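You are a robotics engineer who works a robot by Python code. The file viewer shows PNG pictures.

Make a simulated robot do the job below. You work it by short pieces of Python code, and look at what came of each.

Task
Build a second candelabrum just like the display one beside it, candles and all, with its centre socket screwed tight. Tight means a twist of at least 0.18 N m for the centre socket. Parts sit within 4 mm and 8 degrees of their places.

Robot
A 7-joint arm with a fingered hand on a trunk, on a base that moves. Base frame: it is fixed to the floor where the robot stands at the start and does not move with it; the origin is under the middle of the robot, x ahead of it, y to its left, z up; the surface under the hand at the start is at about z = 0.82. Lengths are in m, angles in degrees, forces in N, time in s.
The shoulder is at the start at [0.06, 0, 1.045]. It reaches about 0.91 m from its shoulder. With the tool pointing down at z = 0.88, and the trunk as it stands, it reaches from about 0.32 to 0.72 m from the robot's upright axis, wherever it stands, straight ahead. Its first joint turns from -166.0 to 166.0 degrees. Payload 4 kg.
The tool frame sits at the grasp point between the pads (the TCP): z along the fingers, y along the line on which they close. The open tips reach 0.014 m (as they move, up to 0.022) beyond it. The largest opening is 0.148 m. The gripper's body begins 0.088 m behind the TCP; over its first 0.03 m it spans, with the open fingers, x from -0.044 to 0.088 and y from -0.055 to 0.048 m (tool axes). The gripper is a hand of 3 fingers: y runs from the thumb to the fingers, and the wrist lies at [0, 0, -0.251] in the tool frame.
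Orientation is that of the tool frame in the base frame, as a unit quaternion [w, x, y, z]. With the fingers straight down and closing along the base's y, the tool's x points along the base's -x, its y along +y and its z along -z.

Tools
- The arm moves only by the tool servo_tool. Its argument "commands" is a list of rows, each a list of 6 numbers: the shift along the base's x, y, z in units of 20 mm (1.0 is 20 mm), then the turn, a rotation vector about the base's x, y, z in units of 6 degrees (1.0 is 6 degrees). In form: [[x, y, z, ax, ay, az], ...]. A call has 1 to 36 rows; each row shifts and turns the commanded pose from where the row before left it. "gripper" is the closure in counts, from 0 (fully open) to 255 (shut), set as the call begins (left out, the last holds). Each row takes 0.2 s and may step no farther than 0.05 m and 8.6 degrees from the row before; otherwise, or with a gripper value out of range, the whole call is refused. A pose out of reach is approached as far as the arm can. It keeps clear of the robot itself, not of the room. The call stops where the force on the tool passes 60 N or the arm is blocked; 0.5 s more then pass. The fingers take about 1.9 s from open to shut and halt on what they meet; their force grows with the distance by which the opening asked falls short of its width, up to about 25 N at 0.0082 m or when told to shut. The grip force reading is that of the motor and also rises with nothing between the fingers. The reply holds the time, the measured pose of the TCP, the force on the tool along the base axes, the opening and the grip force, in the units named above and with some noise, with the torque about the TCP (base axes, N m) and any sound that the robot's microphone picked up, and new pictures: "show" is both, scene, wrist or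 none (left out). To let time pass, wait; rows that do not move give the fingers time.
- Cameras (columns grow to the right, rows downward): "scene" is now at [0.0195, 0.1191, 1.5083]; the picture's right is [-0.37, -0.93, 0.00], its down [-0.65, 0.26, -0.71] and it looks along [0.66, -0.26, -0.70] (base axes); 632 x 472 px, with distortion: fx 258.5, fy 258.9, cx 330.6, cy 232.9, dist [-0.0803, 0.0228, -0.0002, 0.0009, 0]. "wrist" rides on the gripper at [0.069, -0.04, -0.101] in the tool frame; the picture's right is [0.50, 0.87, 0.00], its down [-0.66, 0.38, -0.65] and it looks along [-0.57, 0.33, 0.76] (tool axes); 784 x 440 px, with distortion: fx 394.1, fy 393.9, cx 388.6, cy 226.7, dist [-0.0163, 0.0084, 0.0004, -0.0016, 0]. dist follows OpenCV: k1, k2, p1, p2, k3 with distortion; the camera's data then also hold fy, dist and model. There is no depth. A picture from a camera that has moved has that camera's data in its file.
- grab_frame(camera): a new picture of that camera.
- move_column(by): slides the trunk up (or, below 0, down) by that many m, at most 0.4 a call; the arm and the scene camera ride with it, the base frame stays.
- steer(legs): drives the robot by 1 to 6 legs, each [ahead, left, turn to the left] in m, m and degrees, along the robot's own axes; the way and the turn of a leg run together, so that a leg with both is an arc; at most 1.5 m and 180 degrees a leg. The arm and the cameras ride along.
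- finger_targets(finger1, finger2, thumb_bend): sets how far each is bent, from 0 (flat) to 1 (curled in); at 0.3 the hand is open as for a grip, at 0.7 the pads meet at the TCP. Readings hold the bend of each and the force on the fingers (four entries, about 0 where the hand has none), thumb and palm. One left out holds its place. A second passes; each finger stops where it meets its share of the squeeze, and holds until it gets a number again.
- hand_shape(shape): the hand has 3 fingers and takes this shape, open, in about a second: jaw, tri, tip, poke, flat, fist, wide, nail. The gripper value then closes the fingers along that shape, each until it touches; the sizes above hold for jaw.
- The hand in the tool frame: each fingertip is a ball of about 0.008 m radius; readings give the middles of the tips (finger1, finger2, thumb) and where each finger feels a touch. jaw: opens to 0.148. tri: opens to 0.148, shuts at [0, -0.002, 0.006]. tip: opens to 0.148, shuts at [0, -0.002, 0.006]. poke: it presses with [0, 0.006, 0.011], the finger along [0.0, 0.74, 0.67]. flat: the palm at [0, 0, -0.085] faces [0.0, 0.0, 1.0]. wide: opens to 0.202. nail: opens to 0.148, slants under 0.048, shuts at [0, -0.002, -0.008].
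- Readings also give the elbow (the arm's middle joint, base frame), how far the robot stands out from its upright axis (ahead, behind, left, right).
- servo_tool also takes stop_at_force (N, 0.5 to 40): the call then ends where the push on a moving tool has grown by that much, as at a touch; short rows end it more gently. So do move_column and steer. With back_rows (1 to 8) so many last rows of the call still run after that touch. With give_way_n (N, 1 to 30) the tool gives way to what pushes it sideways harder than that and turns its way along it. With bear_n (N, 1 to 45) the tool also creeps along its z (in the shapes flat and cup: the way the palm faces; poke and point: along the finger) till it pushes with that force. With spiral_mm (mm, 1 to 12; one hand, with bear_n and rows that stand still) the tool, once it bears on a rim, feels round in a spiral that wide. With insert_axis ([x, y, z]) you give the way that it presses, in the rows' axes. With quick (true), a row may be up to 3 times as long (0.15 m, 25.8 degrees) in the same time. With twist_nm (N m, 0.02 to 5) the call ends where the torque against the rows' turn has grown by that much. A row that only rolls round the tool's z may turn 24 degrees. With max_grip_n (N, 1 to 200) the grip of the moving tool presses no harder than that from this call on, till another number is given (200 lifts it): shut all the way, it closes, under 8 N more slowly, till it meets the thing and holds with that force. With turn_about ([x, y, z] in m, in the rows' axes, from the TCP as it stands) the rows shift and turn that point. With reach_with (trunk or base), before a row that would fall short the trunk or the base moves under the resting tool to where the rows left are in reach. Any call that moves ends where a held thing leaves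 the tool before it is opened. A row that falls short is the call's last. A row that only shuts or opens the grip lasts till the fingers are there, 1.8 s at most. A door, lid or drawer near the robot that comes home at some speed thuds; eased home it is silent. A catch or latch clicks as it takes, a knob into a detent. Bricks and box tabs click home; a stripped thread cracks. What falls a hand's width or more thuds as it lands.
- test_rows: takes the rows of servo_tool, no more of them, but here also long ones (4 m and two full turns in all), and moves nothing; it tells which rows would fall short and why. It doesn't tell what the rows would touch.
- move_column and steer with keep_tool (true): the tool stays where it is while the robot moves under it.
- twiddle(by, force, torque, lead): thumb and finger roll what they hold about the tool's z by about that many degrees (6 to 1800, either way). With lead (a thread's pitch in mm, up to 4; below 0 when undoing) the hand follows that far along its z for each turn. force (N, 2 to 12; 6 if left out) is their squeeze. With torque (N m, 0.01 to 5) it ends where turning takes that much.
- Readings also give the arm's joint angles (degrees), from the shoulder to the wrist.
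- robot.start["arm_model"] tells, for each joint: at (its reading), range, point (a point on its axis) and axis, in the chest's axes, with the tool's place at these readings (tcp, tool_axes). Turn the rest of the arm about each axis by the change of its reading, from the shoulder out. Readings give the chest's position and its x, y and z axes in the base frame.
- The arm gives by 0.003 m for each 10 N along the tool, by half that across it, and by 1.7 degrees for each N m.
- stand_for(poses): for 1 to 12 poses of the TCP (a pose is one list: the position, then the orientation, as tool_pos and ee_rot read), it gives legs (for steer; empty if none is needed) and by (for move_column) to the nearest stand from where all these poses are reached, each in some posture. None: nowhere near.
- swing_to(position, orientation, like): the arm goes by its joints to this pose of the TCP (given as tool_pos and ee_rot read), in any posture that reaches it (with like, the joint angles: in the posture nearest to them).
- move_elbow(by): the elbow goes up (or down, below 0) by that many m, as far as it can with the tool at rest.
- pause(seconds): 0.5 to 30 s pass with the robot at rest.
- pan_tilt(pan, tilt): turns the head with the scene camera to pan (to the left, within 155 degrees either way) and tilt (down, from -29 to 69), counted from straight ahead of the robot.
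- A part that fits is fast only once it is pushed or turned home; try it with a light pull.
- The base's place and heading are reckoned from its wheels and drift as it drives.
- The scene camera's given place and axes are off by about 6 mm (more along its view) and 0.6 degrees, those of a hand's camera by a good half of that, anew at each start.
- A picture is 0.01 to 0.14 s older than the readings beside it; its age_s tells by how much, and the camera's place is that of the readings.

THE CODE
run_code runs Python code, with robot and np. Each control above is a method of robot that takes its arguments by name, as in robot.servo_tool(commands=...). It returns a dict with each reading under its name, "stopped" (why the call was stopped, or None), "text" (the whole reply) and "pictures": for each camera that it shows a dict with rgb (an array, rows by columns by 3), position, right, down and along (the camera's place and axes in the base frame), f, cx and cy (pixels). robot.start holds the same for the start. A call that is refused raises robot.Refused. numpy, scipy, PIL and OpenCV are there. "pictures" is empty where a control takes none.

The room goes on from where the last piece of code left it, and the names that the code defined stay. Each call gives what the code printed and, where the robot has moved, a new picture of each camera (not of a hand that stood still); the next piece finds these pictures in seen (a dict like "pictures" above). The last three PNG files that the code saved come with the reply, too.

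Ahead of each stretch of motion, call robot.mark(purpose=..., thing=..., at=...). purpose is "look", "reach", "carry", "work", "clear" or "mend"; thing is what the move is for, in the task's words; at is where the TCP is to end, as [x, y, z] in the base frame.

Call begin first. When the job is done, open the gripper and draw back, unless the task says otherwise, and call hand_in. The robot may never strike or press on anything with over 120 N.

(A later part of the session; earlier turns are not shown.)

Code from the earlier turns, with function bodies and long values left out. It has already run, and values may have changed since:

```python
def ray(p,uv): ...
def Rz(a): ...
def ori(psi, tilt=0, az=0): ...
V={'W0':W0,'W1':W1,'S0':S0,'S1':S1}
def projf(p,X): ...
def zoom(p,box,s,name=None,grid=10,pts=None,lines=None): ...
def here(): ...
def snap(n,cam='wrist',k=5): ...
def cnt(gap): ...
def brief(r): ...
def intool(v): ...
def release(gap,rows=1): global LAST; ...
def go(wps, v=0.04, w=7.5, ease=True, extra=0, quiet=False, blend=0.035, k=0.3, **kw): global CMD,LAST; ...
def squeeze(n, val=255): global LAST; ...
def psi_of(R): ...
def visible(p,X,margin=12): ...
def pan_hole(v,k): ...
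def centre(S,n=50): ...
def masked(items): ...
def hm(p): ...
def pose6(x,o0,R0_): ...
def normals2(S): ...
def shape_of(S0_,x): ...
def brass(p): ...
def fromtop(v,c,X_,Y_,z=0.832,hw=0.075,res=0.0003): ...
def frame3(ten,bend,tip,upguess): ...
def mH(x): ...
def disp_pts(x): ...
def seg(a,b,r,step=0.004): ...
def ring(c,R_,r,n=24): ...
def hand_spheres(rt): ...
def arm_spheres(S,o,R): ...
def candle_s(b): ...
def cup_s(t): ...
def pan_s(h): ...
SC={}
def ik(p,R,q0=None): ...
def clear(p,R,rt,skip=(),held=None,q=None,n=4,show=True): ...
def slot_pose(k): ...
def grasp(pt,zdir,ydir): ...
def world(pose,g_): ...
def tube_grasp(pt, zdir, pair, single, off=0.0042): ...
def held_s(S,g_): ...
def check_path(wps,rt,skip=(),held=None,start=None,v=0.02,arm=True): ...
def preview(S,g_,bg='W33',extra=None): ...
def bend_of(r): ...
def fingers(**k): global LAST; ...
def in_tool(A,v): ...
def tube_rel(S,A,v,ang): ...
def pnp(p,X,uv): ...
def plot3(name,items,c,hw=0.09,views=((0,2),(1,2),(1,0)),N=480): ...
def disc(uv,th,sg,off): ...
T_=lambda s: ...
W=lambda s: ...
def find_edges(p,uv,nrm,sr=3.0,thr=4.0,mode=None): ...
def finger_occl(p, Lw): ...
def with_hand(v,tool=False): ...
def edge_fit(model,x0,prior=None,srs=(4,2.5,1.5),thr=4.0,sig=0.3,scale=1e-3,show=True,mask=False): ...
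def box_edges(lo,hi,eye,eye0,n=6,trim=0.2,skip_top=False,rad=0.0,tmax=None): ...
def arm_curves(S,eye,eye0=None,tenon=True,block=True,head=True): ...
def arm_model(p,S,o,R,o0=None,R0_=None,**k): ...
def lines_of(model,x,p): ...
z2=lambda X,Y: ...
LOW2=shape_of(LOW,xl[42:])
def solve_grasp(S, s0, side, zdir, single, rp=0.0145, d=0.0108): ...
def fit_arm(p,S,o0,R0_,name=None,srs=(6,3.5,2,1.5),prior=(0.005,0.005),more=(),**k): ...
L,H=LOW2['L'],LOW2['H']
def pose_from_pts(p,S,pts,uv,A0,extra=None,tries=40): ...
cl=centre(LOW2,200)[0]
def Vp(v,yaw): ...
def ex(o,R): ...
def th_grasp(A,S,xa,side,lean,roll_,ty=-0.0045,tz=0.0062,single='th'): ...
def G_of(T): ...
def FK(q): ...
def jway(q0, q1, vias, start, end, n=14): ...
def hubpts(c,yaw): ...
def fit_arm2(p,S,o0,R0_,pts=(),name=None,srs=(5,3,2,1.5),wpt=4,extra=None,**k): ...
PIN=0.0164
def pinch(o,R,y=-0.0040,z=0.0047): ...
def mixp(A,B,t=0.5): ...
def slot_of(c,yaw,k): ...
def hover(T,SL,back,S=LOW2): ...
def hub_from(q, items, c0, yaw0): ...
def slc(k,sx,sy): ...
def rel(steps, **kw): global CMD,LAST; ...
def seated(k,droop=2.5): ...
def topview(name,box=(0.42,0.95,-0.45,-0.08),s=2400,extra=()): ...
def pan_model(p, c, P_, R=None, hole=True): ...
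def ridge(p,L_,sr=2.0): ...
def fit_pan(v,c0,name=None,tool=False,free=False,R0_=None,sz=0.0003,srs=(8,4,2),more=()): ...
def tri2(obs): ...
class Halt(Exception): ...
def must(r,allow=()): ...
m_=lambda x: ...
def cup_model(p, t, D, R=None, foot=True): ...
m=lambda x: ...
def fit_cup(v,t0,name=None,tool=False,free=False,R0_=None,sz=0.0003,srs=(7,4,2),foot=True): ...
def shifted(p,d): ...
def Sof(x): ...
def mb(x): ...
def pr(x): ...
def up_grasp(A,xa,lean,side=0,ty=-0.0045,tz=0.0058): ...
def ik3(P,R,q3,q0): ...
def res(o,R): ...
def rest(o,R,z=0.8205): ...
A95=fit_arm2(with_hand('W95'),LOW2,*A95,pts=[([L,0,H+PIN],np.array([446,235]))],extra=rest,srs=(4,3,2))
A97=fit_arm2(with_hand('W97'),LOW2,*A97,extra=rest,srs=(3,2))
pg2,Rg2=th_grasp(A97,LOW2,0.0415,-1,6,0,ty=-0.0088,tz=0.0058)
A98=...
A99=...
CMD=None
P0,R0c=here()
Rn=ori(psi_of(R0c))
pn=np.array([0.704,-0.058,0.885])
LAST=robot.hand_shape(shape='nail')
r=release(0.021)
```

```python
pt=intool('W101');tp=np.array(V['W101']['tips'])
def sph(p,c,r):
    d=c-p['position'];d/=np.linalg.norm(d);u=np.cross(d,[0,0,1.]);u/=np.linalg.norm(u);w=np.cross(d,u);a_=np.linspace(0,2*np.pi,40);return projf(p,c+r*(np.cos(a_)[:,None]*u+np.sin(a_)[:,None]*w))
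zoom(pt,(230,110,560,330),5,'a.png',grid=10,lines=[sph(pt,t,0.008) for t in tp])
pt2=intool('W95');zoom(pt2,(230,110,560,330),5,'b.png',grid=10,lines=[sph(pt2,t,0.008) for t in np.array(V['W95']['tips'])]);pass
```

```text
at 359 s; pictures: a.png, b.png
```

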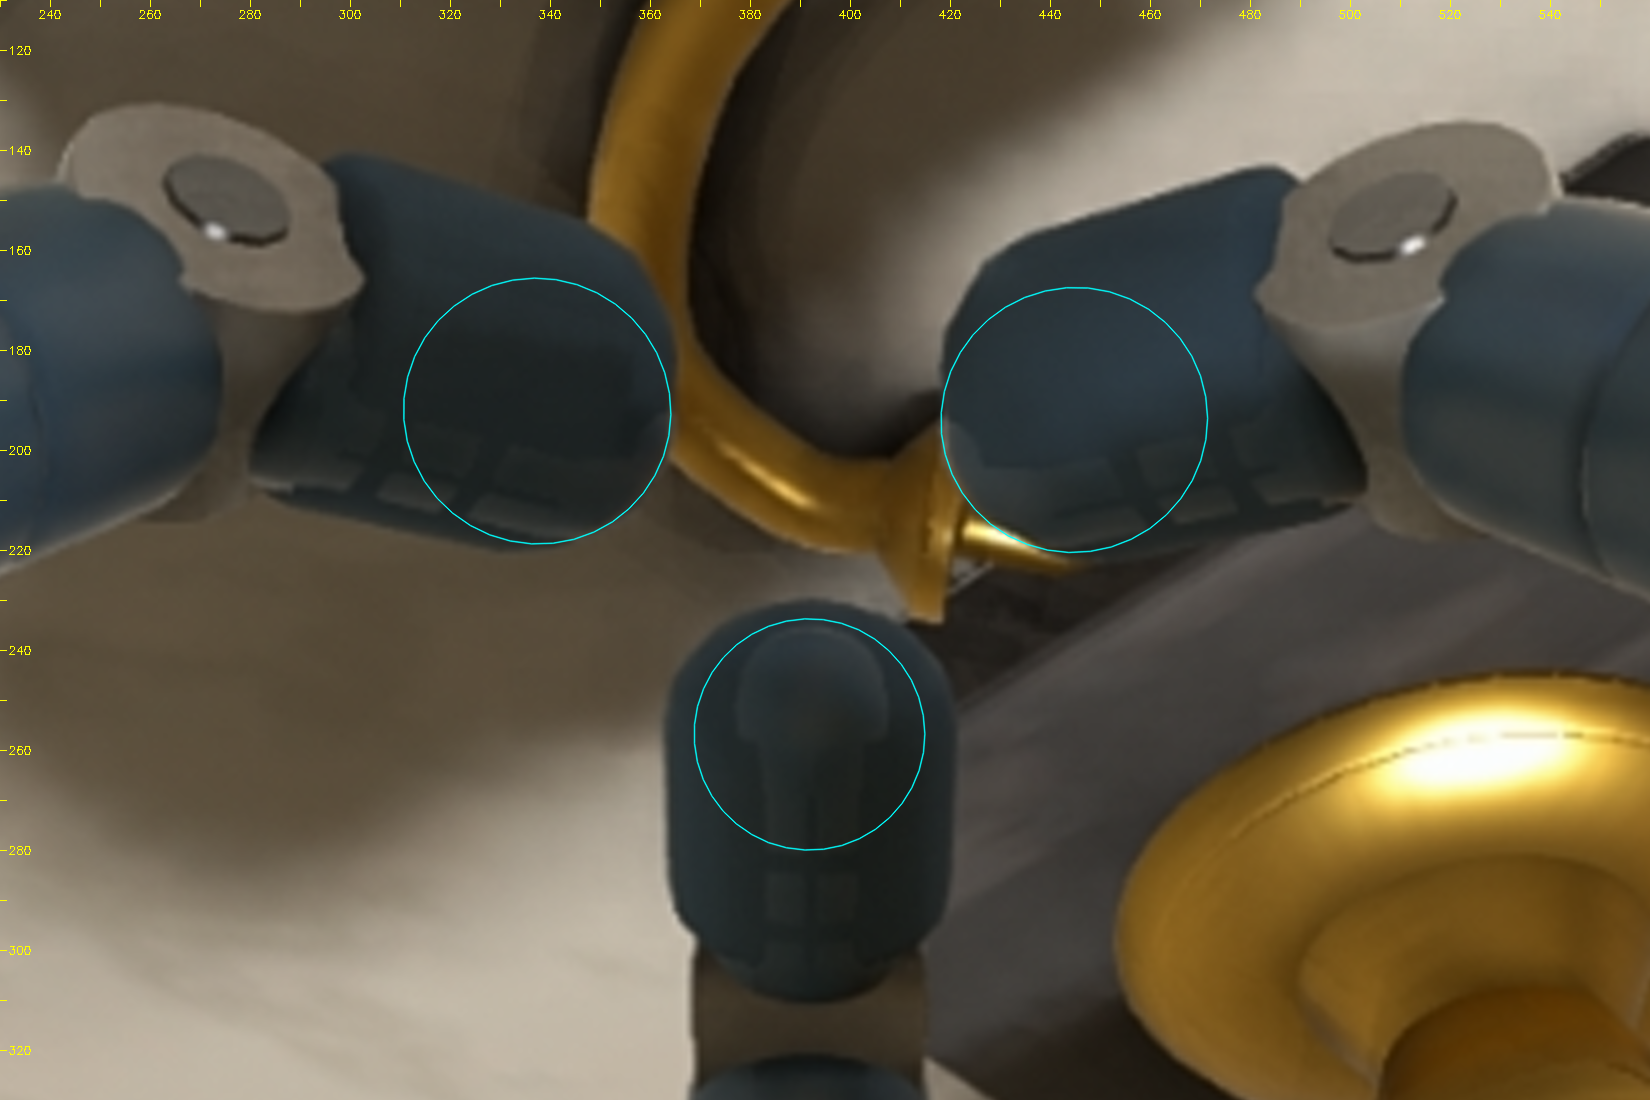

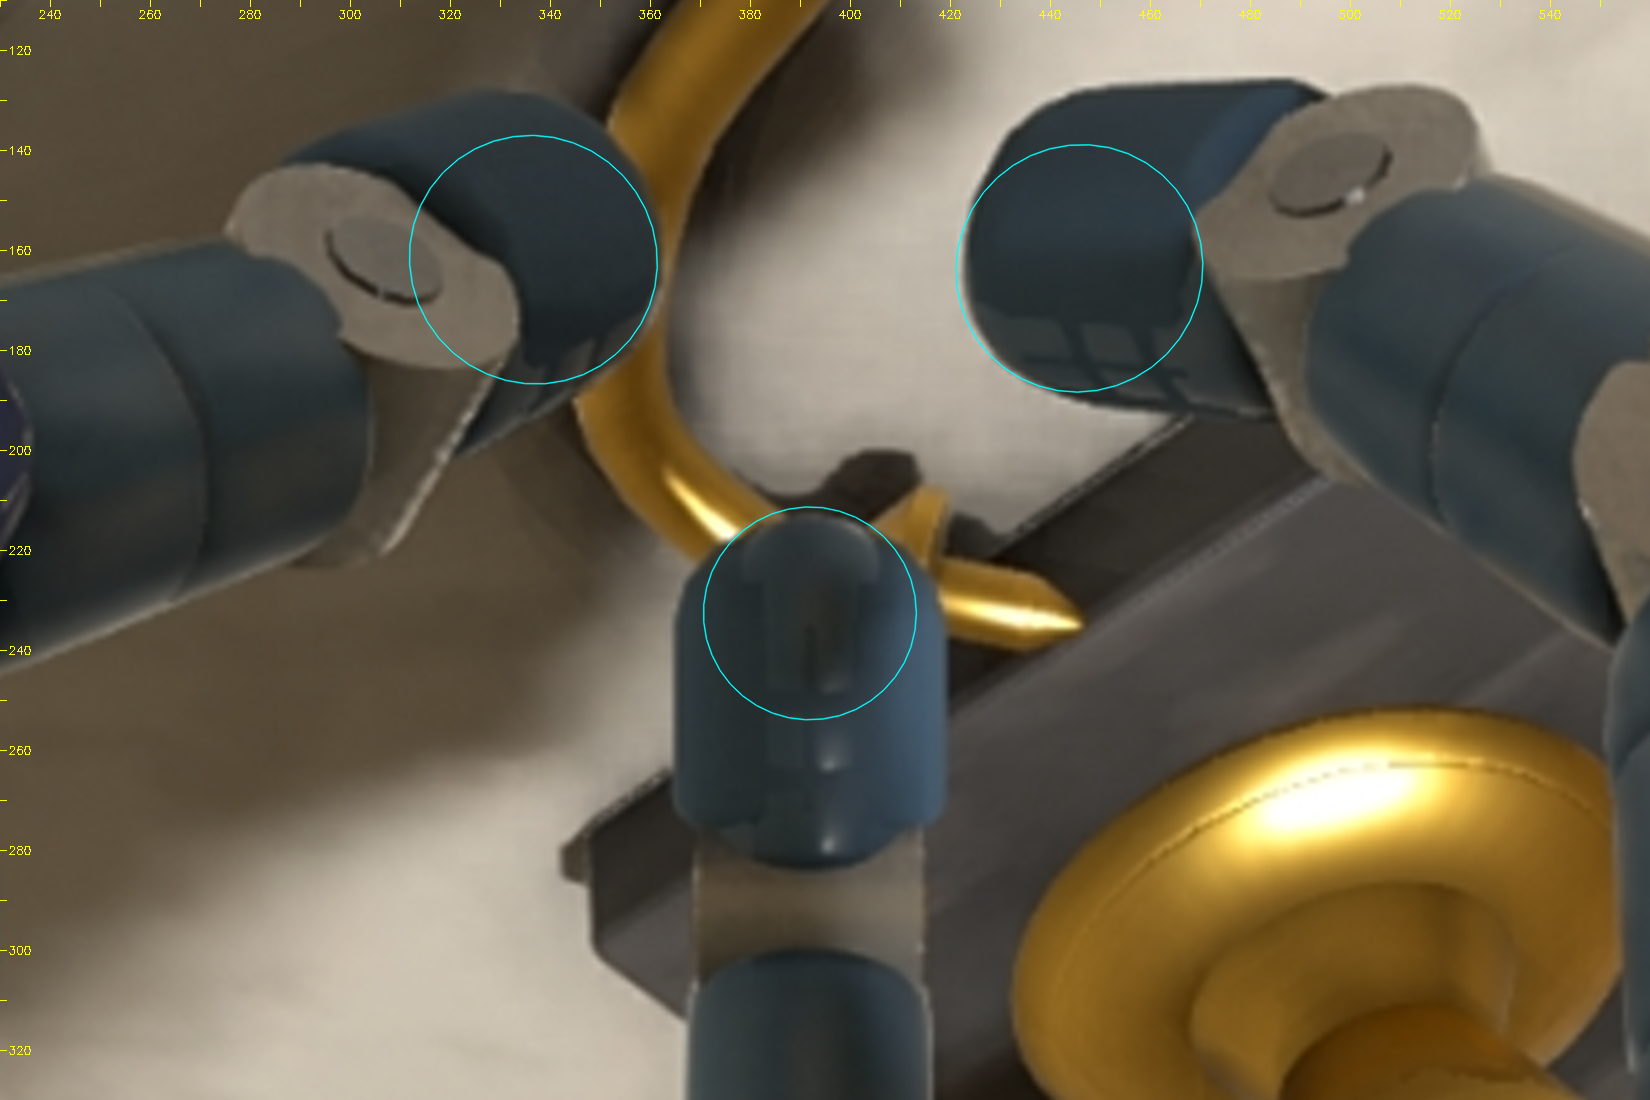

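```python
def on_finger_plane(p,uv,ang,offs):
    o,d=ray(p,uv);u=Rz(ang)[:,0];n=Rz(ang)[:,1];sg=np.sign(n@p['position']);t=(sg*offs-n@o)/(n@d);X=o+t*d;return (np.array([X@u,X[2]])*1e3).round(1)
for nm,p_,dj,kn in (('nail',pt,((511,153),(275.5,150)),((638,183),(149,180))),('tip',pt2,((496,144),(307,162)),((590,191),(190,186)))):
    print(nm,'f1 dj',on_finger_plane(p_,dj[0],30,0.0105),'kn',on_finger_plane(p_,kn[0],30,0.0125),'th dj',on_finger_plane(p_,dj[1],-90,0.0105),'kn',on_finger_plane(p_,kn[1],-90,0.0125))
print(np.linalg.norm(np.array(V['W95']['tips'])[:,:2],axis=1))
A101=fit_arm2(with_hand('W101'),LOW2,*A99,srs=(12,8,5,3,2),name='a.png',extra=lambda o,R:rest(o,R)[:1]*0.5);print(A101)
c=A101[0]+cl@A101[1].T;print([(xa,round(float(c[np.argmin(abs(cl[:160,0]-xa)),2]-0.8205)*1e3,1)) for xa in (0.02,0.03,0.04,0.045,0.05,0.055,0.06)],A101[0]+A101[1]@[L,0,H])
```

```text
nail f1 dj [ 39.9 -18.1] kn [ 57.5 -46.3] th dj [ 40.3 -17.7] kn [ 57.8 -46.5]
tip f1 dj [ 37.4 -11.4] kn [ 50.1 -43.7] th dj [ 32.  -16.6] kn [ 51.7 -44. ]
[0.0203 0.0193 0.0214]
  arm fit: shift mm [-0.35  0.44 -1.11] turn [-4.25 -3.68 -2.03] med px 0.21 pts [-0.1]
(array([ 0.6694, -0.098 ,  0.8262]), array([[ 0.7747, -0.1105, -0.6226],
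       [ 0.6323,  0.1341,  0.763 ],
       [-0.0008, -0.9848,  0.1738]]))
[(0.02, 7.9), (0.03, 7.5), (0.04, 6.5), (0.045, 5.9), (0.05, 5.4), (0.055, 5.1), (0.06, 4.8)] [ 0.7292 -0.0131  0.8311]
at 359 s; pictures: a.png
```

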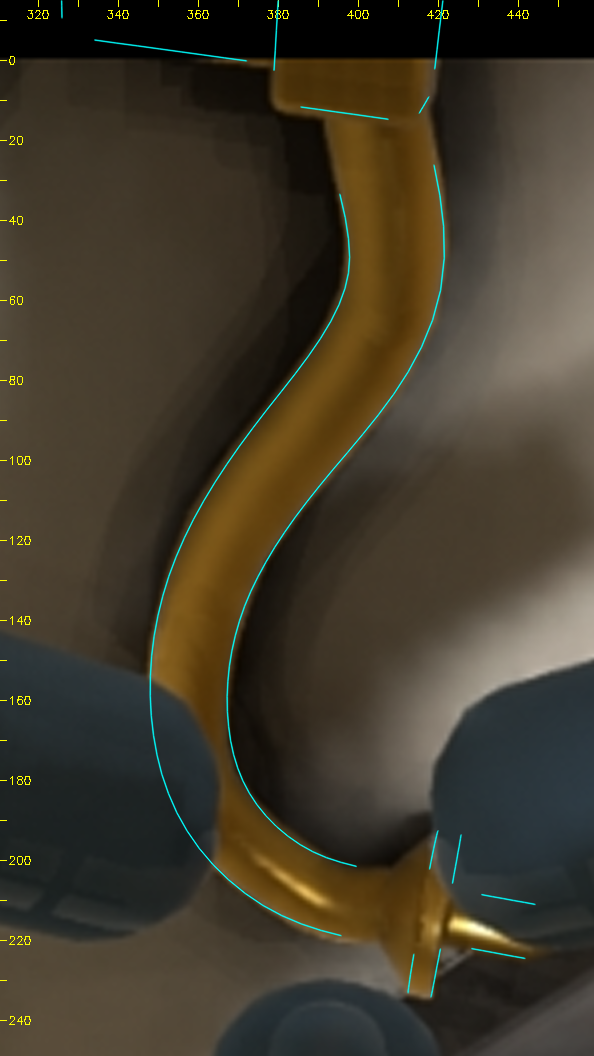

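```python
_hs0=hand_spheres;SHAPE='nail'
def hand_spheres(rt):
    if SHAPE!='nail': return _hs0(rt)
    rt=np.broadcast_to(rt,3);out=_hs0(rt)
    for nm,th,r in (('f1',30,rt[0]),('f2',150,rt[1]),('th',-90,rt[2])):
        Rr=Rz(th);P_=[Rr@[r+0.001,0,-0.0075],Rr@[r+0.022,0,-0.018],Rr@[0.0575+0.55*(r-0.018),0,-0.0463],Rr@[0.035,0,-0.09]]
        out[nm+'tip']=np.r_[P_[0],0.0093][None];out[nm]=np.r_[seg(P_[0]+0.3*(P_[1]-P_[0]),P_[1],0.0095),seg(P_[1],P_[2],0.0105),seg(P_[2],P_[3],0.0125)]
    return out
A101=fit_arm2(with_hand('W101'),LOW2,*A101,srs=(4,3,2),extra=lambda o,R:np.r_[rest(o,R)[:1]*0.5,((o+R@[L,0,H-0.0015])[2]-0.8205-0.0105)/0.0002]);SC['low2']=arm_spheres(LOW2,*A101);print(A101)
def flat_grasp(A,S,xa,side,ty,z,dyaw=0):
    P,R=th_grasp(A,S,xa,side,0,0,ty=0,tz=0);y=R[:,1]*[1,1,0];y=Rz(dyaw)@y/np.linalg.norm(y);zz=np.array([0,0,-1.]);R=np.c_[np.cross(y,zz),y,zz];P=P-ty*y;P[2]=z;return P,R
for xa in (0.048,0.051):
  for rt,ty in ((0.0215,-0.006),(0.0225,-0.0065)):
    for dy in (0,4):
        P,R=flat_grasp(A101,LOW2,xa,-1,ty,0.8225,dy);print(xa,rt,dy,round(psi_of(R)),end='');res_=clear(P,R,rt,show=False);print([(a_,b_,round(float(d)*1e3,1)) for d,a_,b_ in res_ if b_!='floor'][:7])
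```

```text
arm fit: shift mm [-0.04  0.02  0.24] turn [ 0.14  0.38 -0.12] med px 0.29 pts [-0.2 -0.1]
(array([ 0.6694, -0.098 ,  0.8265]), array([[ 0.776 , -0.1168, -0.6198],
       [ 0.6307,  0.1369,  0.7639],
       [-0.0044, -0.9837,  0.1799]]))
0.048 0.0215 0 12[('f2', 'low2', -1.3), ('f2tip', 'low2', 0.1), ('cam', 'blue2', 1.7), ('f1tip', 'low2', 2.5), ('thtip', 'low2', 2.8), ('th', 'rim', 4.7), ('f1', 'low2', 6.3)]
0.048 0.0215 4 16[('f2', 'low2', -1.1), ('cam', 'blue2', 0.2), ('f1tip', 'low2', 1.2), ('f2tip', 'low2', 1.8), ('thtip', 'low2', 2.8), ('f1', 'low2', 4.7), ('th', 'rim', 5.4)]
0.048 0.0225 0 12[('f2', 'low2', -1.6), ('f2tip', 'low2', 0.5), ('cam', 'blue2', 2.1), ('thtip', 'low2', 3.3), ('f1tip', 'low2', 3.6), ('th', 'rim', 4.3), ('f1', 'low2', 7.4)]
0.048 0.0225 4 16[('f2', 'low2', -1.7), ('cam', 'blue2', 0.4), ('f1tip', 'low2', 2.1), ('f2tip', 'low2', 2.3), ('thtip', 'low2', 3.3), ('th', 'rim', 5.0), ('f1', 'low2', 5.7)]
0.051 0.0215 0 15[('f2', 'low2', -2.0), ('f2tip', 'low2', -0.3), ('f1tip', 'low2', 1.8), ('thtip', 'low2', 2.8), ('cam', 'blue2', 3.1), ('f1', 'low2', 5.0), ('th', 'rim', 5.9)]
0.051 0.0215 4 19[('f2', 'low2', -2.2), ('f1tip', 'low2', 0.3), ('f2tip', 'low2', 1.3), ('cam', 'blue2', 2.7), ('thtip', 'low2', 2.8), ('f1', 'low2', 3.4), ('th', 'rim', 6.7)]
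0.051 0.0225 0 15[('f2', 'low2', -2.3), ('f2tip', 'low2', -0.0), ('f1tip', 'low2', 2.7), ('thtip', 'low2', 3.3), ('cam', 'blue2', 3.4), ('th', 'rim', 5.5), ('f1', 'low2', 6.0)]
0.051 0.0225 4 19[('f2', 'low2', -2.6), ('f1tip', 'low2', 1.2), ('f2tip', 'low2', 1.8), ('cam', 'blue2', 2.9), ('thtip', 'low2', 3.3), ('f1', 'low2', 4.3), ('th', 'rim', 6.3)]
at 359 s; pictures: none, as the robot has not moved
```

```python
pg,Rg=flat_grasp(A101,LOW2,0.050,-1,-0.0062,0.8195,2);print(pg)
robot.mark(purpose='reach',thing='low arm',at=[float(x) for x in pg])
r=go([(pg+[0,0,0.03],Rg)],v=0.02,gripper=cnt(0.028))
r=go([(pg,Rg)],v=0.004,stop_at_force=3,ease=False);print(r['fingertips'],r.get('touch'))
snap('W102')
A102=fit_arm2(with_hand('W102'),LOW2,*A101,srs=(8,5,3,2),extra=lambda o,R:np.r_[rest(o,R)[:1]*0.5,((o+R@[L,0,H-0.0015])[2]-0.8205-0.0105)/0.0002]);tube_rel(LOW2,A102,'W102',-90)
```

```text
[ 0.7073 -0.0612  0.8195]
t 360.0 stop None F [0.4, 0.6, 0.7] T [0.0, 0.0, 0.0] gap 0.0271 grip 0.0 ff [0.1, 0.1, 0.0, 0.0] q [22, 61, 28, 75, -32, 51, -92] ch 1.1458
   at [ 0.7072 -0.0604  0.8484] err mm [-0.1  0.9 -1.1] deg [-0.08  0.39 -0.04]
t 362.1 stop stopped in row 8: the force on the tool changed by as much as was asked; the commanded pose now lies on the row's line, as far along as the tool got F [-0.5, -0.1, 0.3] T [-0.04, 0.0, -0.02] gap 0.0276 grip 0.1 ff [0.1, 0.0, 0.0, 0.1] q [22, 63, 27, 75, -32, 49, -92] ch 1.1458
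   >> stopped in row 8: the force on the tool changed by as much as was asked; the commanded pose now lies on the row's line, as far along as the tool got
   at [ 0.7073 -0.0606  0.826 ] err mm [0.1 0.7 6.5] deg [-0.    0.2  -0.11]
[[0.0187, 0.0112, -0.008], [-0.0183, 0.012, -0.0092], [-0.0003, -0.0222, -0.0083]] None
  arm fit: shift mm [ 1.19  1.3  -0.64] turn [ 0.15 -0.47 -0.72] med px 0.27 pts [-0.2 -0. ]
   tube at [  6.2 -13.5   0.9]
   tube at [ 6.7 -0.   0.1]
   tube at [ 4.7 13.6 -1. ]
at 362 s; pictures: scene, wrist
```

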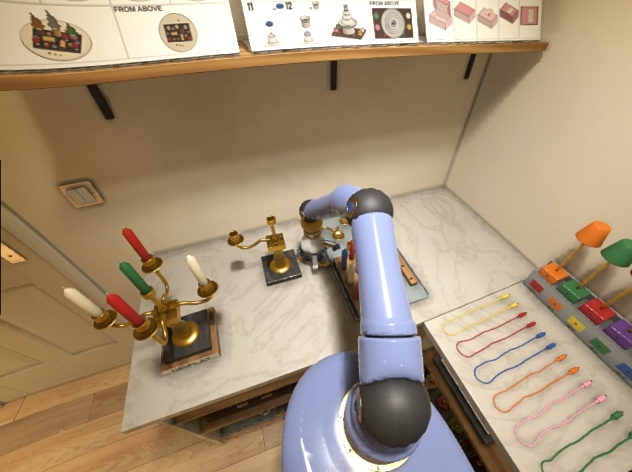

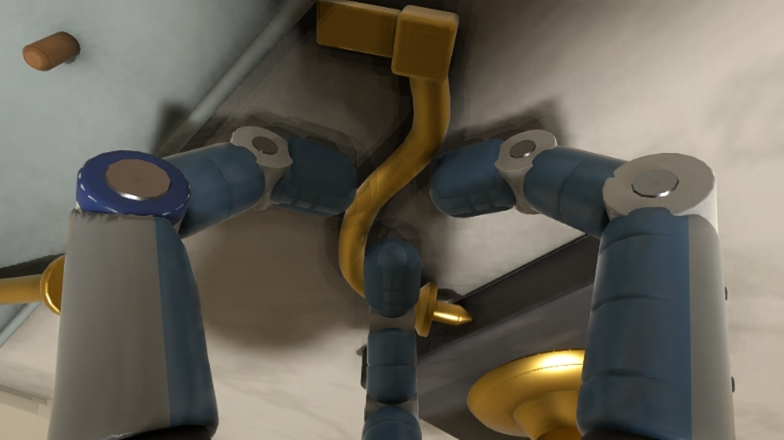

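```python
from datetime import datetime
import inspect
r=robot.grab_frame(camera='wrist')
print(r['text'])
from PIL import Image
Image.fromarray(r['pictures']['wrist']['rgb']).resize((1568,880),Image.LANCZOS).save('now_w.png')
r2=robot.grab_frame(camera='scene')
Image.fromarray(r2['pictures']['scene']['rgb']).resize((1580,1180),Image.LANCZOS).save('now_s.png')
```

```text
taken
at 362 s; pictures: now_w.png, now_s.png
```

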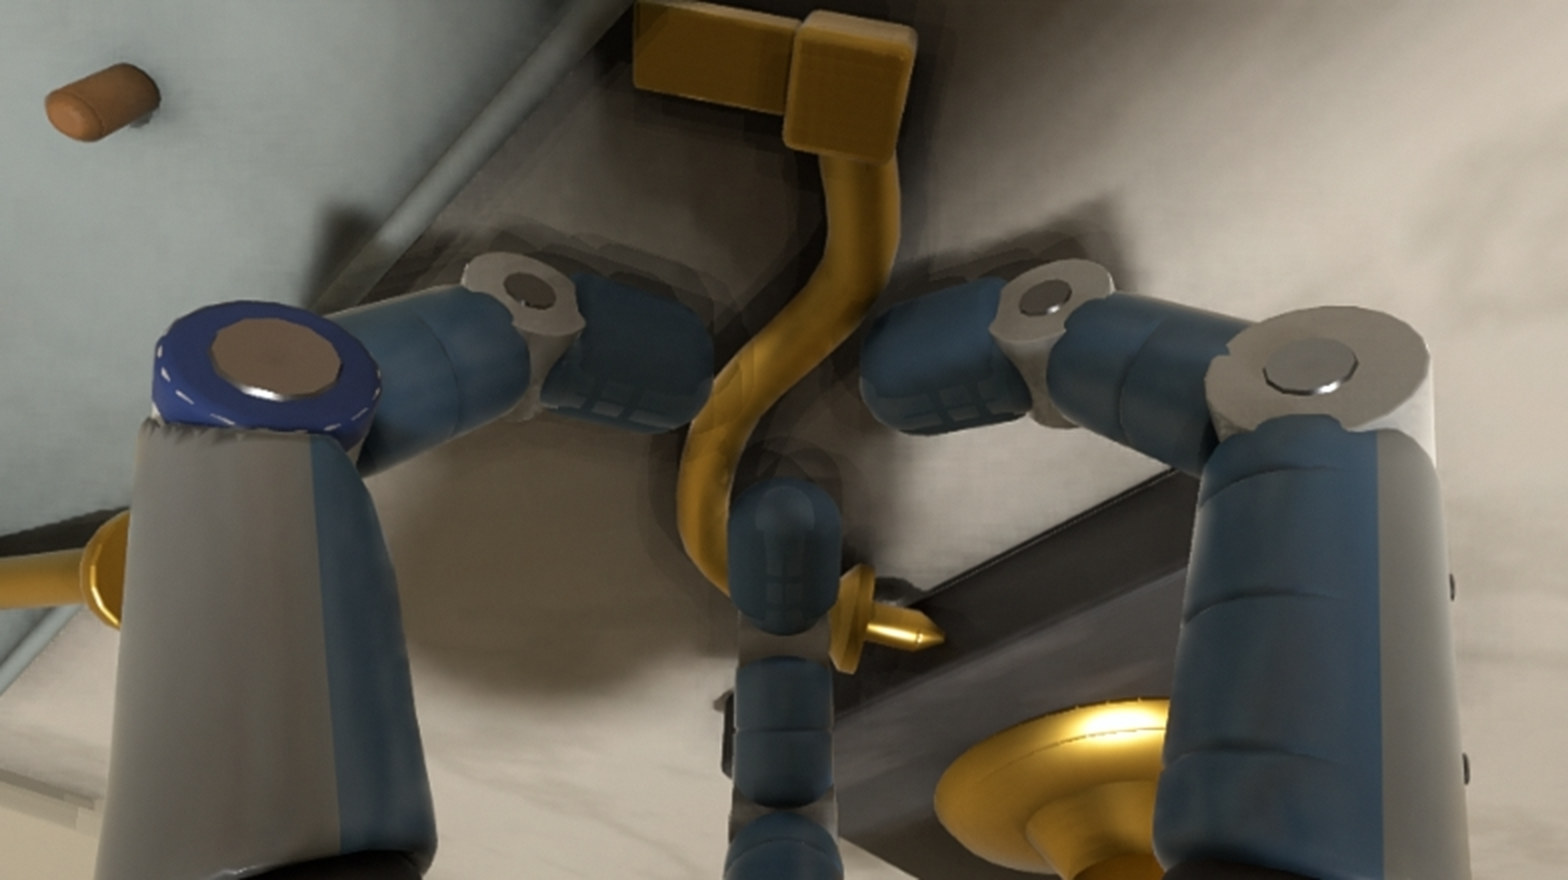

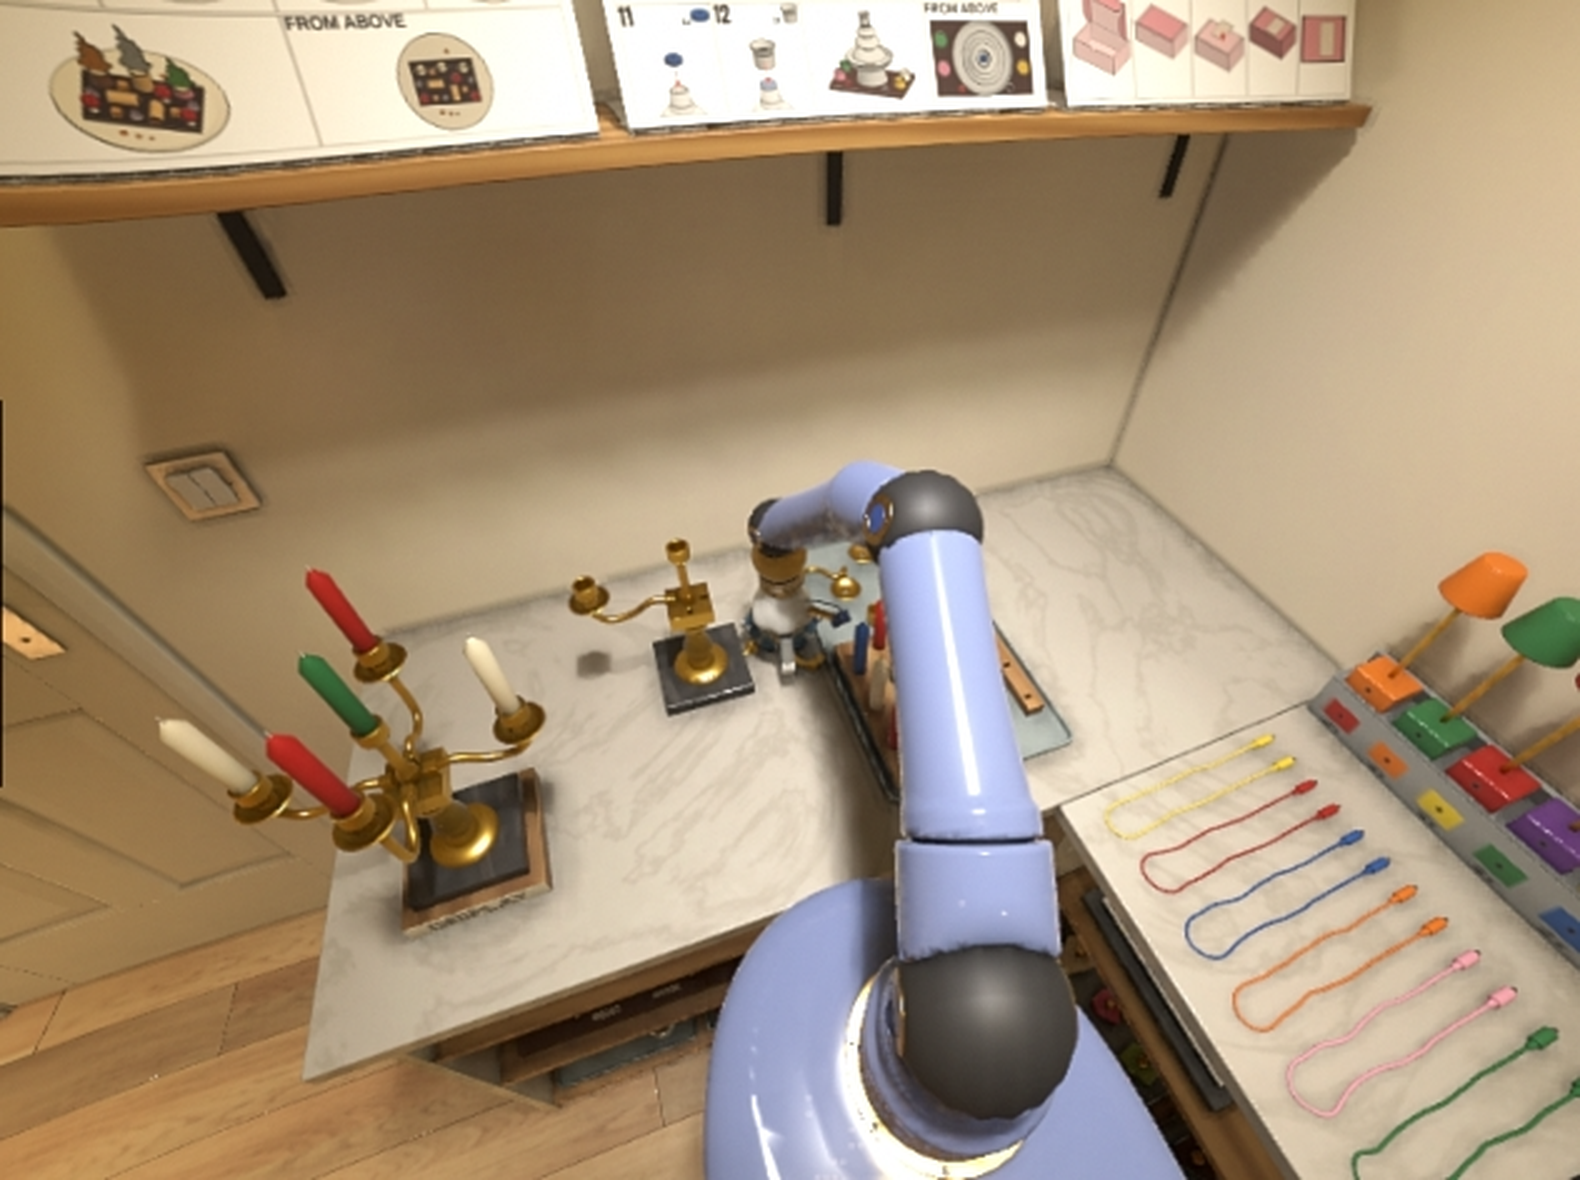

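```python
snap('W103')
pt=intool('W103')
def onplane(p,uv,n,d):
    o,r_=ray(p,uv);return o+r_*(d-o@n)/(r_@n)
# thumb: side facing camera x=+w
for w in (0.006,0.008,0.010):
    print('w',w)
    for nm,uv in (('dist joint cap',(265,145)),('mid joint cap',(138,180))):
        print('  thumb',nm,(onplane(pt,uv,np.array([1.,0,0]),w)*1e3).round(1))
    n=Rz(30)@np.array([0,-1.,0])
    for nm,uv in (('dist joint cap',(522.5,148.5)),('mid joint cap',(655,183))):
        print('  f1',nm,(Rz(-30)@onplane(pt,uv,n,w)*1e3).round(1))
tp=np.array(LAST['fingertips'])
ls=[]
for t in tp:
    o=pt['position'];d=(t-o)/np.linalg.norm(t-o);a=np.cross(d,[0,0,1]);a/=np.linalg.norm(a);b=np.cross(d,a)
    ls.append(projf(pt,np.array([t+0.008*(np.cos(s)*a+np.sin(s)*b) for s in np.linspace(0,2*np.pi,40)])))
zoom(pt,(200,90,600,350),4.5,'z.png',lines=ls);
```

```text
w 0.006
  thumb dist joint cap [  6.  -43.2 -10.9]
  thumb mid joint cap [  6.  -61.4 -40.9]
  f1 dist joint cap [ 43.1  -6.  -11.8]
  f1 mid joint cap [ 62.   -6.  -41.3]
w 0.008
  thumb dist joint cap [  8.  -43.1 -13.9]
  thumb mid joint cap [  8.  -60.7 -42.9]
  f1 dist joint cap [ 43.   -8.  -14.7]
  f1 mid joint cap [ 61.3  -8.  -43.3]
w 0.01
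  thumb dist joint cap [ 10.  -43.  -16.9]
  thumb mid joint cap [ 10. -60. -45.]
  f1 dist joint cap [ 42.9 -10.  -17.7]
  f1 mid joint cap [ 60.5 -10.  -45.3]
at 362 s; pictures: z.png
```

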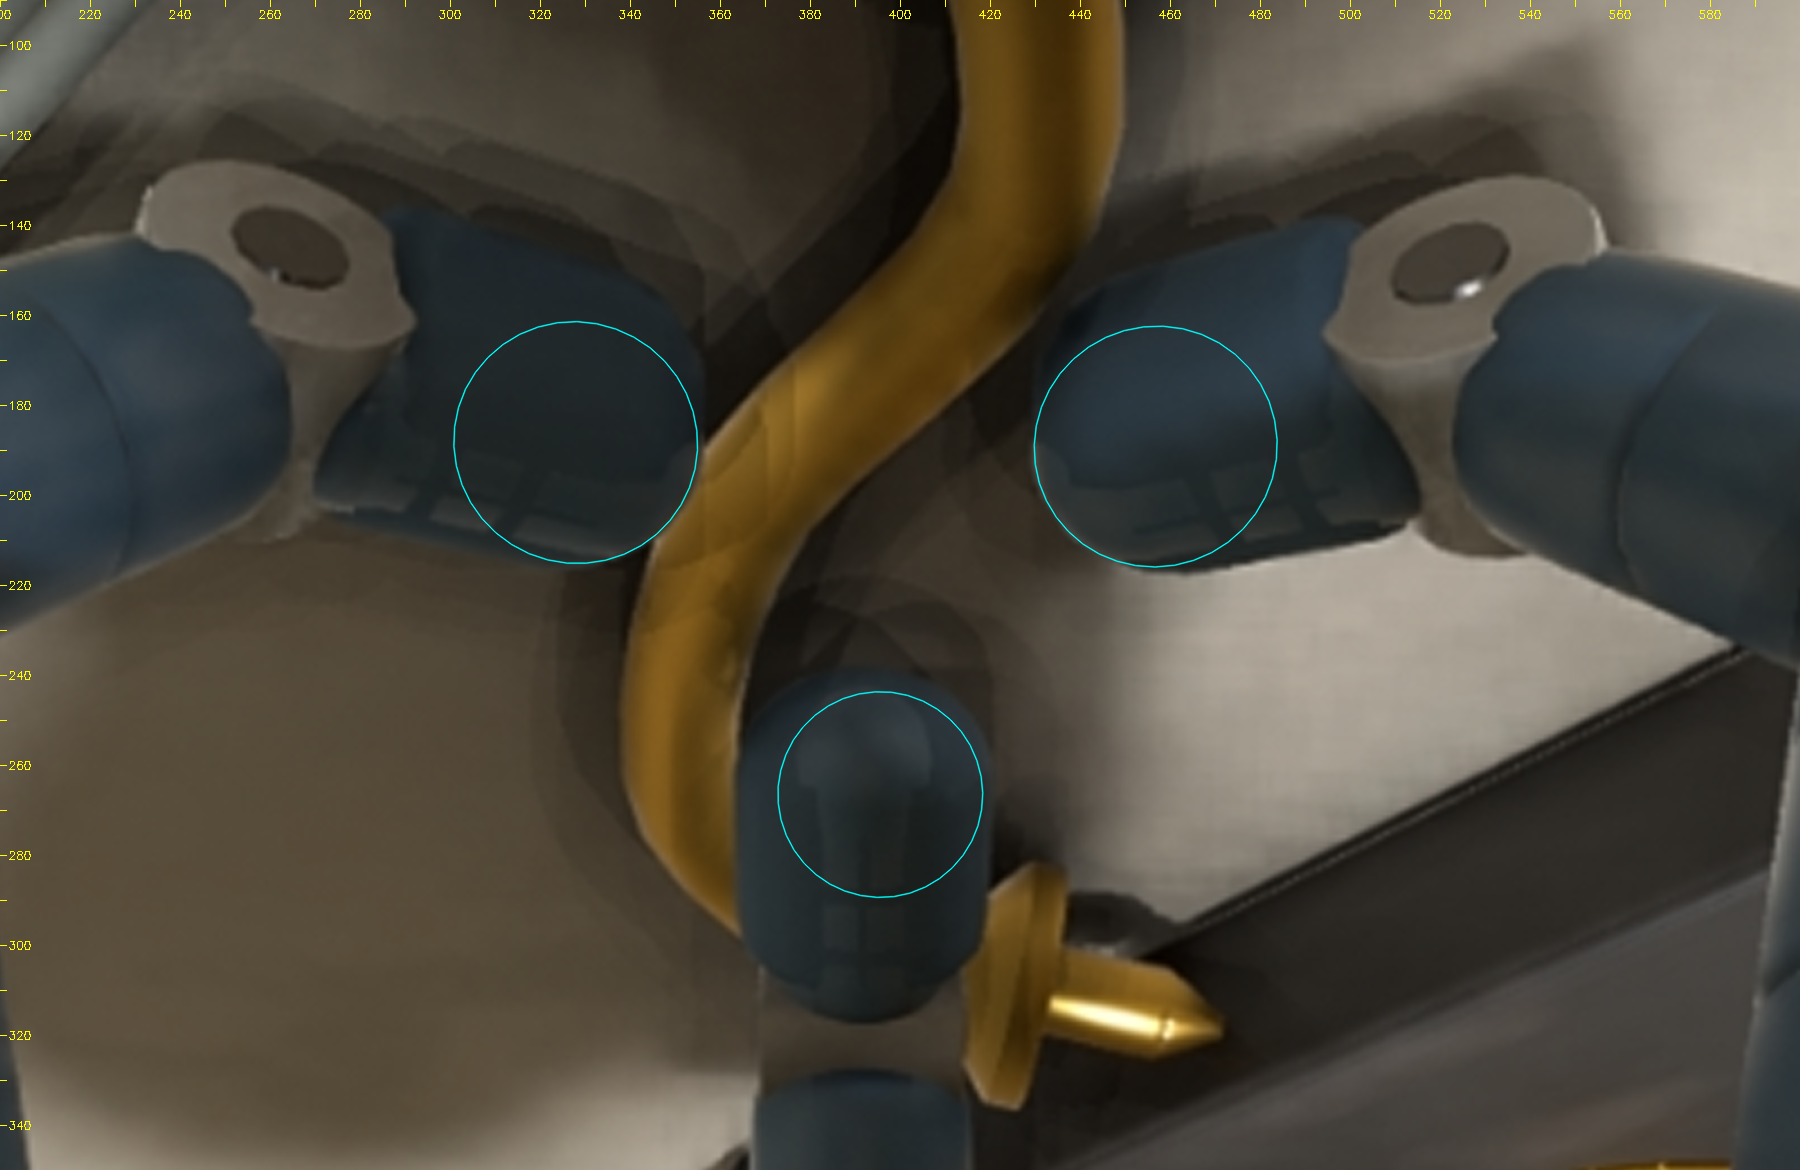

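```python
robot.mark(purpose='mend',thing='fallen low arm',at=[0.707,-0.061,0.825])
LAST=robot.servo_tool(commands=[[0.]*6]*3,bear_n=3);brief(LAST);print(LAST['tool_pos'],LAST['force'],LAST['wrist_torque'],LAST['finger forces'])
must(LAST)
LAST=robot.servo_tool(commands=[[0.]*6]*8,gripper=255,max_grip_n=5,bear_n=3);print(LAST['text'])
CMD=None
snap('W104')
zoom(intool('W104'),(200,0,600,350),3.5,'z.png');
```

```text
t 363.2 stop None F [-0.5, -0.9, 1.5] T [0.06, -0.01, 0.01] gap 0.0281 grip 0.1 ff [0.1, 2.0, 0.0, 0.1] q [22, 63, 27, 75, -33, 48, -92] ch 1.1458
   >> mean force: [0.16, 0.08, 2.11]
   >> touch: [-, [-0.0402, 0.0218, -0.0079], -]
[0.7071, -0.0607, 0.8236] [-0.5, -0.9, 1.5] [0.06, -0.01, 0.01] [0.1, 2.0, 0.1, 0.0, 0.0, 0.1]
time_s: 366.6
tool_pos: [0.7086, -0.0611, 0.8237]
ee_rot: [-0.001, -0.138, 0.99, 0.0]
force: [-0.6, 0.5, 4.3]
mean force: [0.17, -0.03, 2.87]
wrist_torque: [-0.04, 0.04, 0.0]
finger_gap: 0.0077
grip_force: 4.4
shape: nail
bend: [0.75, 0.74, 0.58]
finger forces: [5.7, 0.0, 0.0, 0.0, 6.2, 0.1]
fingertips: [[0.0055, 0.0053, -0.0083], [-0.0065, 0.0043, -0.0076], [0.0001, -0.0164, -0.0084]]
touch: [[0.0044, 0.0007, -0.0077], -, [-0.0006, -0.0108, -0.0047]]
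joint angles: [22.2, 64.2, 27.1, 74.9, -33.1, 48.8, -92.1]
elbow: [0.447, -0.1033, 1.2652]
joints allow a turn about the tool's z of: [320.0, -90.0]
trunk travel left (down, up): [-0.581, 0.009]
robot x, y, heading: [0.0827, 0.0024, -0.3]
stands out: [0.672, 0.323, 0.312, 0.261]
chest position: [0.0868, -0.0003, 1.1458]
chest axes: [[1.0, 0.0006, 0.0001], [-0.0006, 1.0, -0.0001], [-0.0001, 0.0001, 1.0]]
head pan, tilt: [-21.8, 44.7]
at 367 s; pictures: scene, wrist, z.png
```

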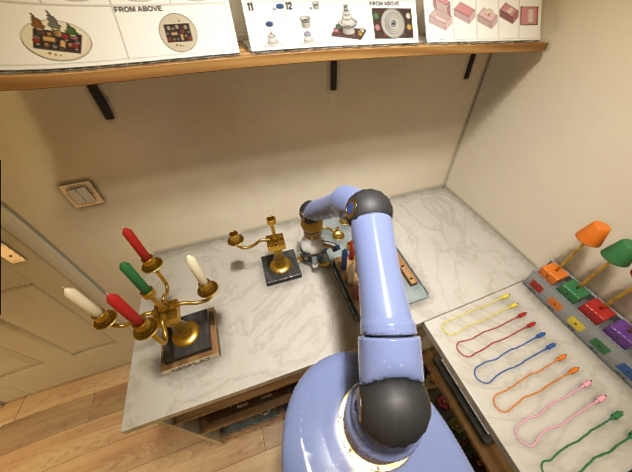

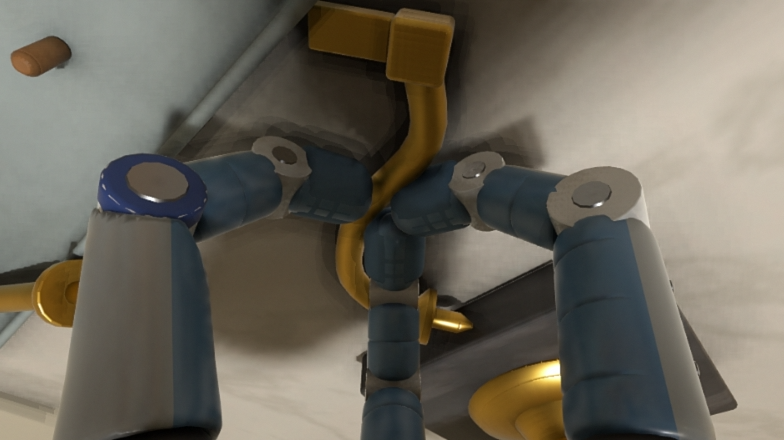

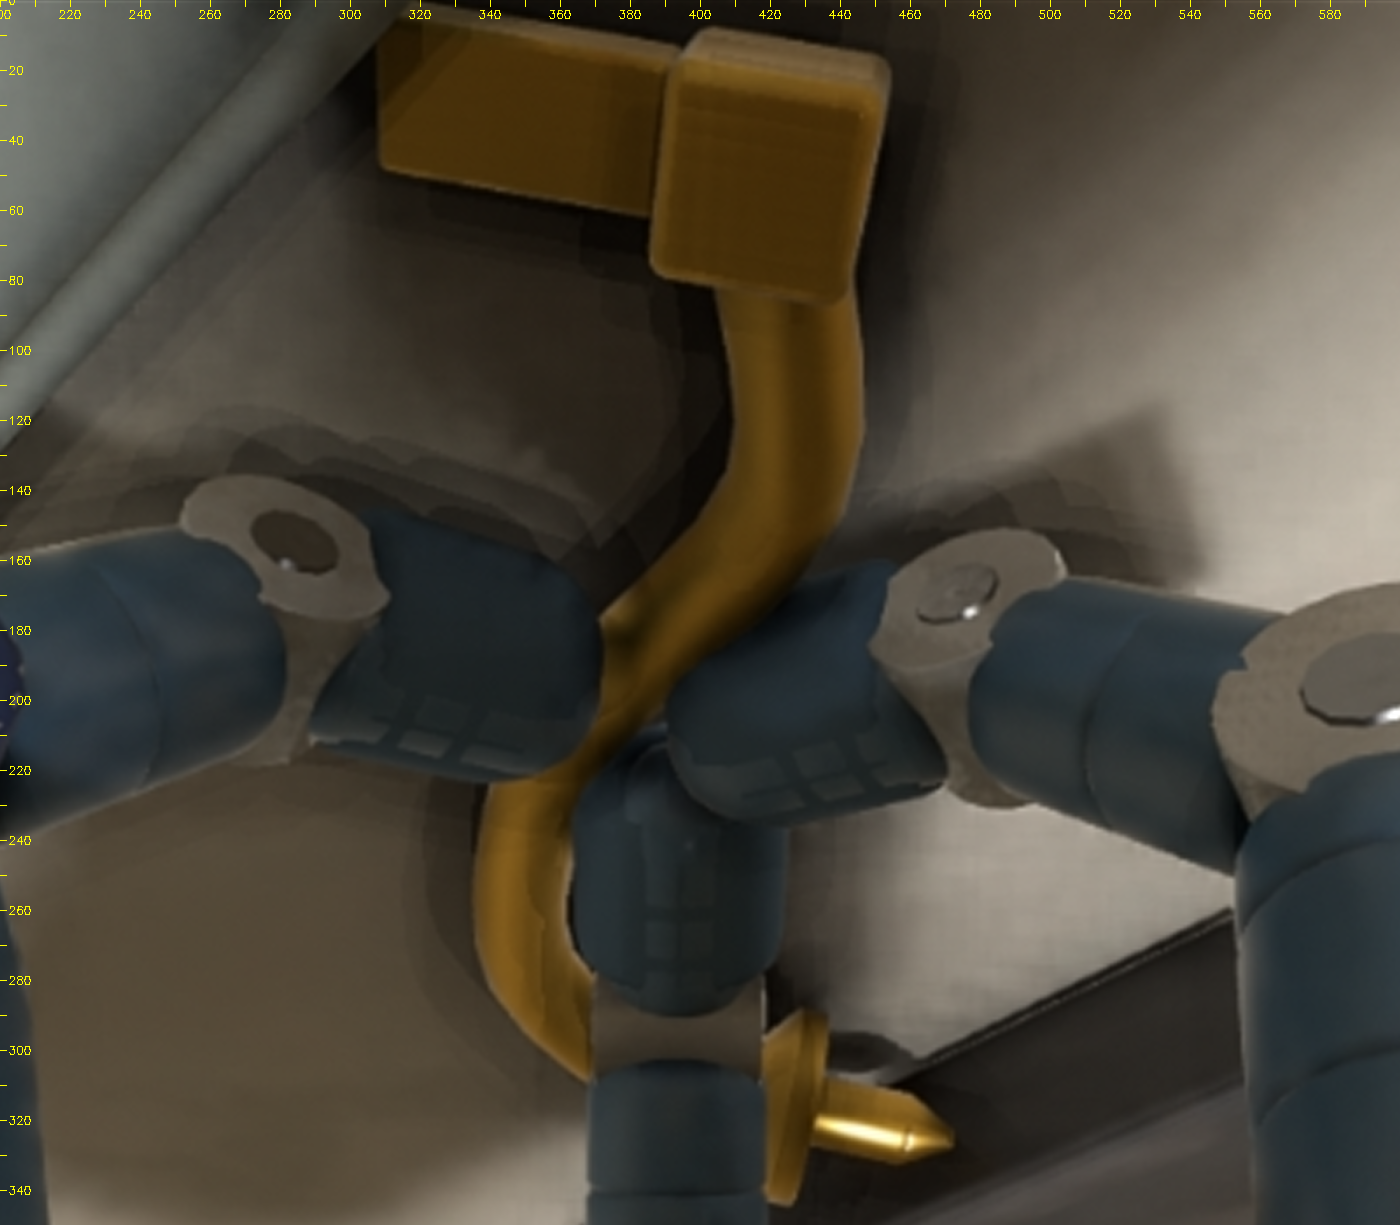

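```python
p=with_hand('W104')
A104=fit_arm(p,LOW2,*A102,name='f.png',prior=(0.005,0.003))
print(A102[0],A104[0]);print(A102[1].round(3));print(A104[1].round(3))
tube_rel(LOW2,A104,'W104',-90)
o,R=in_tool(A104,'W104');c=(o+centre(LOW2,60)[0]@R.T)
print((c[10:50:2]*1e3).round(1))
print((A104[0]+centre(LOW2,60)[0]@A104[1].T)[::6,2]-0.8205)
print(V['W104']['tcp'])
```

```text
arm fit: shift mm [ 1.03 -1.4   0.64] turn [-0.11 -0.24  0.53] med px 0.26 sd [0.03 0.03 0.12] [0.09 0.15 0.02]
[ 0.6706 -0.0967  0.8258] [ 0.6716 -0.0981  0.8265]
[[ 0.784 -0.107 -0.612]
 [ 0.621  0.141  0.771]
 [ 0.004 -0.984  0.177]]
[[ 0.778 -0.104 -0.62 ]
 [ 0.628  0.138  0.766]
 [ 0.006 -0.985  0.173]]
   tube at [  6.9 -13.6  -2.9]
   tube at [ 7.4 -0.1 -3.6]
   tube at [ 5.6 13.5 -4.8]
[[ 23.3  -4.9  -5.5]
 [ 19.3  -4.9  -5.2]
 [ 15.2  -5.4  -4.9]
 [ 11.1  -6.   -4.5]
 [  6.9  -6.7  -4.2]
 [  2.9  -7.2  -3.9]
 [ -1.1  -7.5  -3.6]
 [ -5.1  -7.6  -3.3]
 [ -9.   -7.5  -3.1]
 [-12.8  -7.   -2.9]
 [-16.7  -6.3  -2.8]
 [-20.5  -5.2  -2.7]
 [-24.3  -3.8  -2.7]
 [-27.9  -2.   -2.8]
 [-31.4   0.   -2.9]
 [-34.6   2.5  -3.1]
 [-37.4   5.2  -3.4]
 [-39.8   8.4  -3.8]
 [-41.7  12.   -4.2]
 [-42.8  15.9  -4.8]]
[0.0075 0.0082 0.0078 0.0068 0.0058 0.0053 0.0053 0.0059 0.0073 0.0092]
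[ 0.7074 -0.061   0.8231]
at 367 s; pictures: f.png
```

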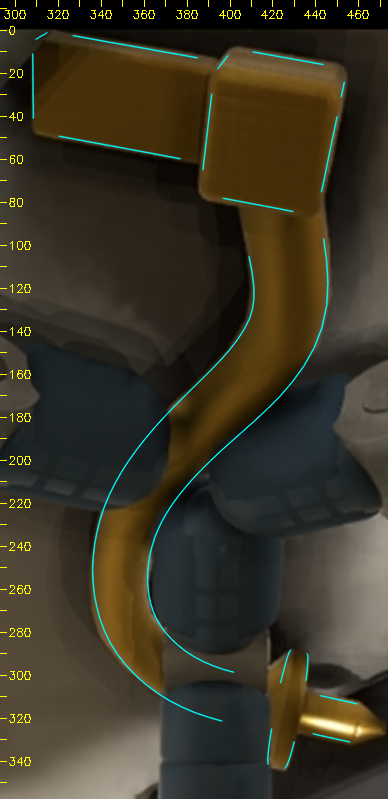

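```python
for i in range(4):
    LAST=robot.servo_tool(commands=[[0.]*6])
    print(LAST['time_s'],LAST['tool_pos'],LAST['force'],LAST['grip_force'],LAST['finger forces'],LAST['fingertips'],LAST.get('touch'))
```

```text
367.1 [0.7086, -0.0611, 0.8238] [-0.2, -0.4, 2.3] 5.0 [6.0, 0.0, 0.0, 0.0, 6.5, 0.0] [[0.0055, 0.0053, -0.0083], [-0.0065, 0.0043, -0.0076], [0.0001, -0.0164, -0.0084]] [[0.0043, 0.0014, -0.0071], None, [-0.0011, -0.0109, -0.0047]]
367.4 [0.7086, -0.0611, 0.8238] [0.4, 0.6, 3.3] 5.4 [6.7, 0.1, 0.0, 0.1, 6.8, 0.0] [[0.0055, 0.0053, -0.0083], [-0.0065, 0.0043, -0.0076], [0.0001, -0.0164, -0.0084]] [[0.0035, 0.0014, -0.0059], None, [-0.0023, -0.0106, -0.005]]
367.7 [0.7086, -0.0611, 0.8238] [0.0, -0.3, 3.0] 5.1 [6.7, 0.0, 0.1, 0.0, 6.8, 0.0] [[0.0055, 0.0053, -0.0083], [-0.0065, 0.0043, -0.0076], [0.0001, -0.0164, -0.0084]] [[0.0035, 0.001, -0.0059], None, [-0.0011, -0.0108, -0.0052]]
368.0 [0.7086, -0.0611, 0.8238] [-0.3, -0.9, 2.2] 4.9 [6.7, 0.1, 0.0, 0.0, 6.8, 0.0] [[0.0055, 0.0053, -0.0083], [-0.0065, 0.0043, -0.0076], [0.0001, -0.0164, -0.0084]] [[0.0034, 0.0009, -0.0061], None, [-0.0014, -0.0109, -0.0049]]
at 368 s; pictures: scene, wrist
```

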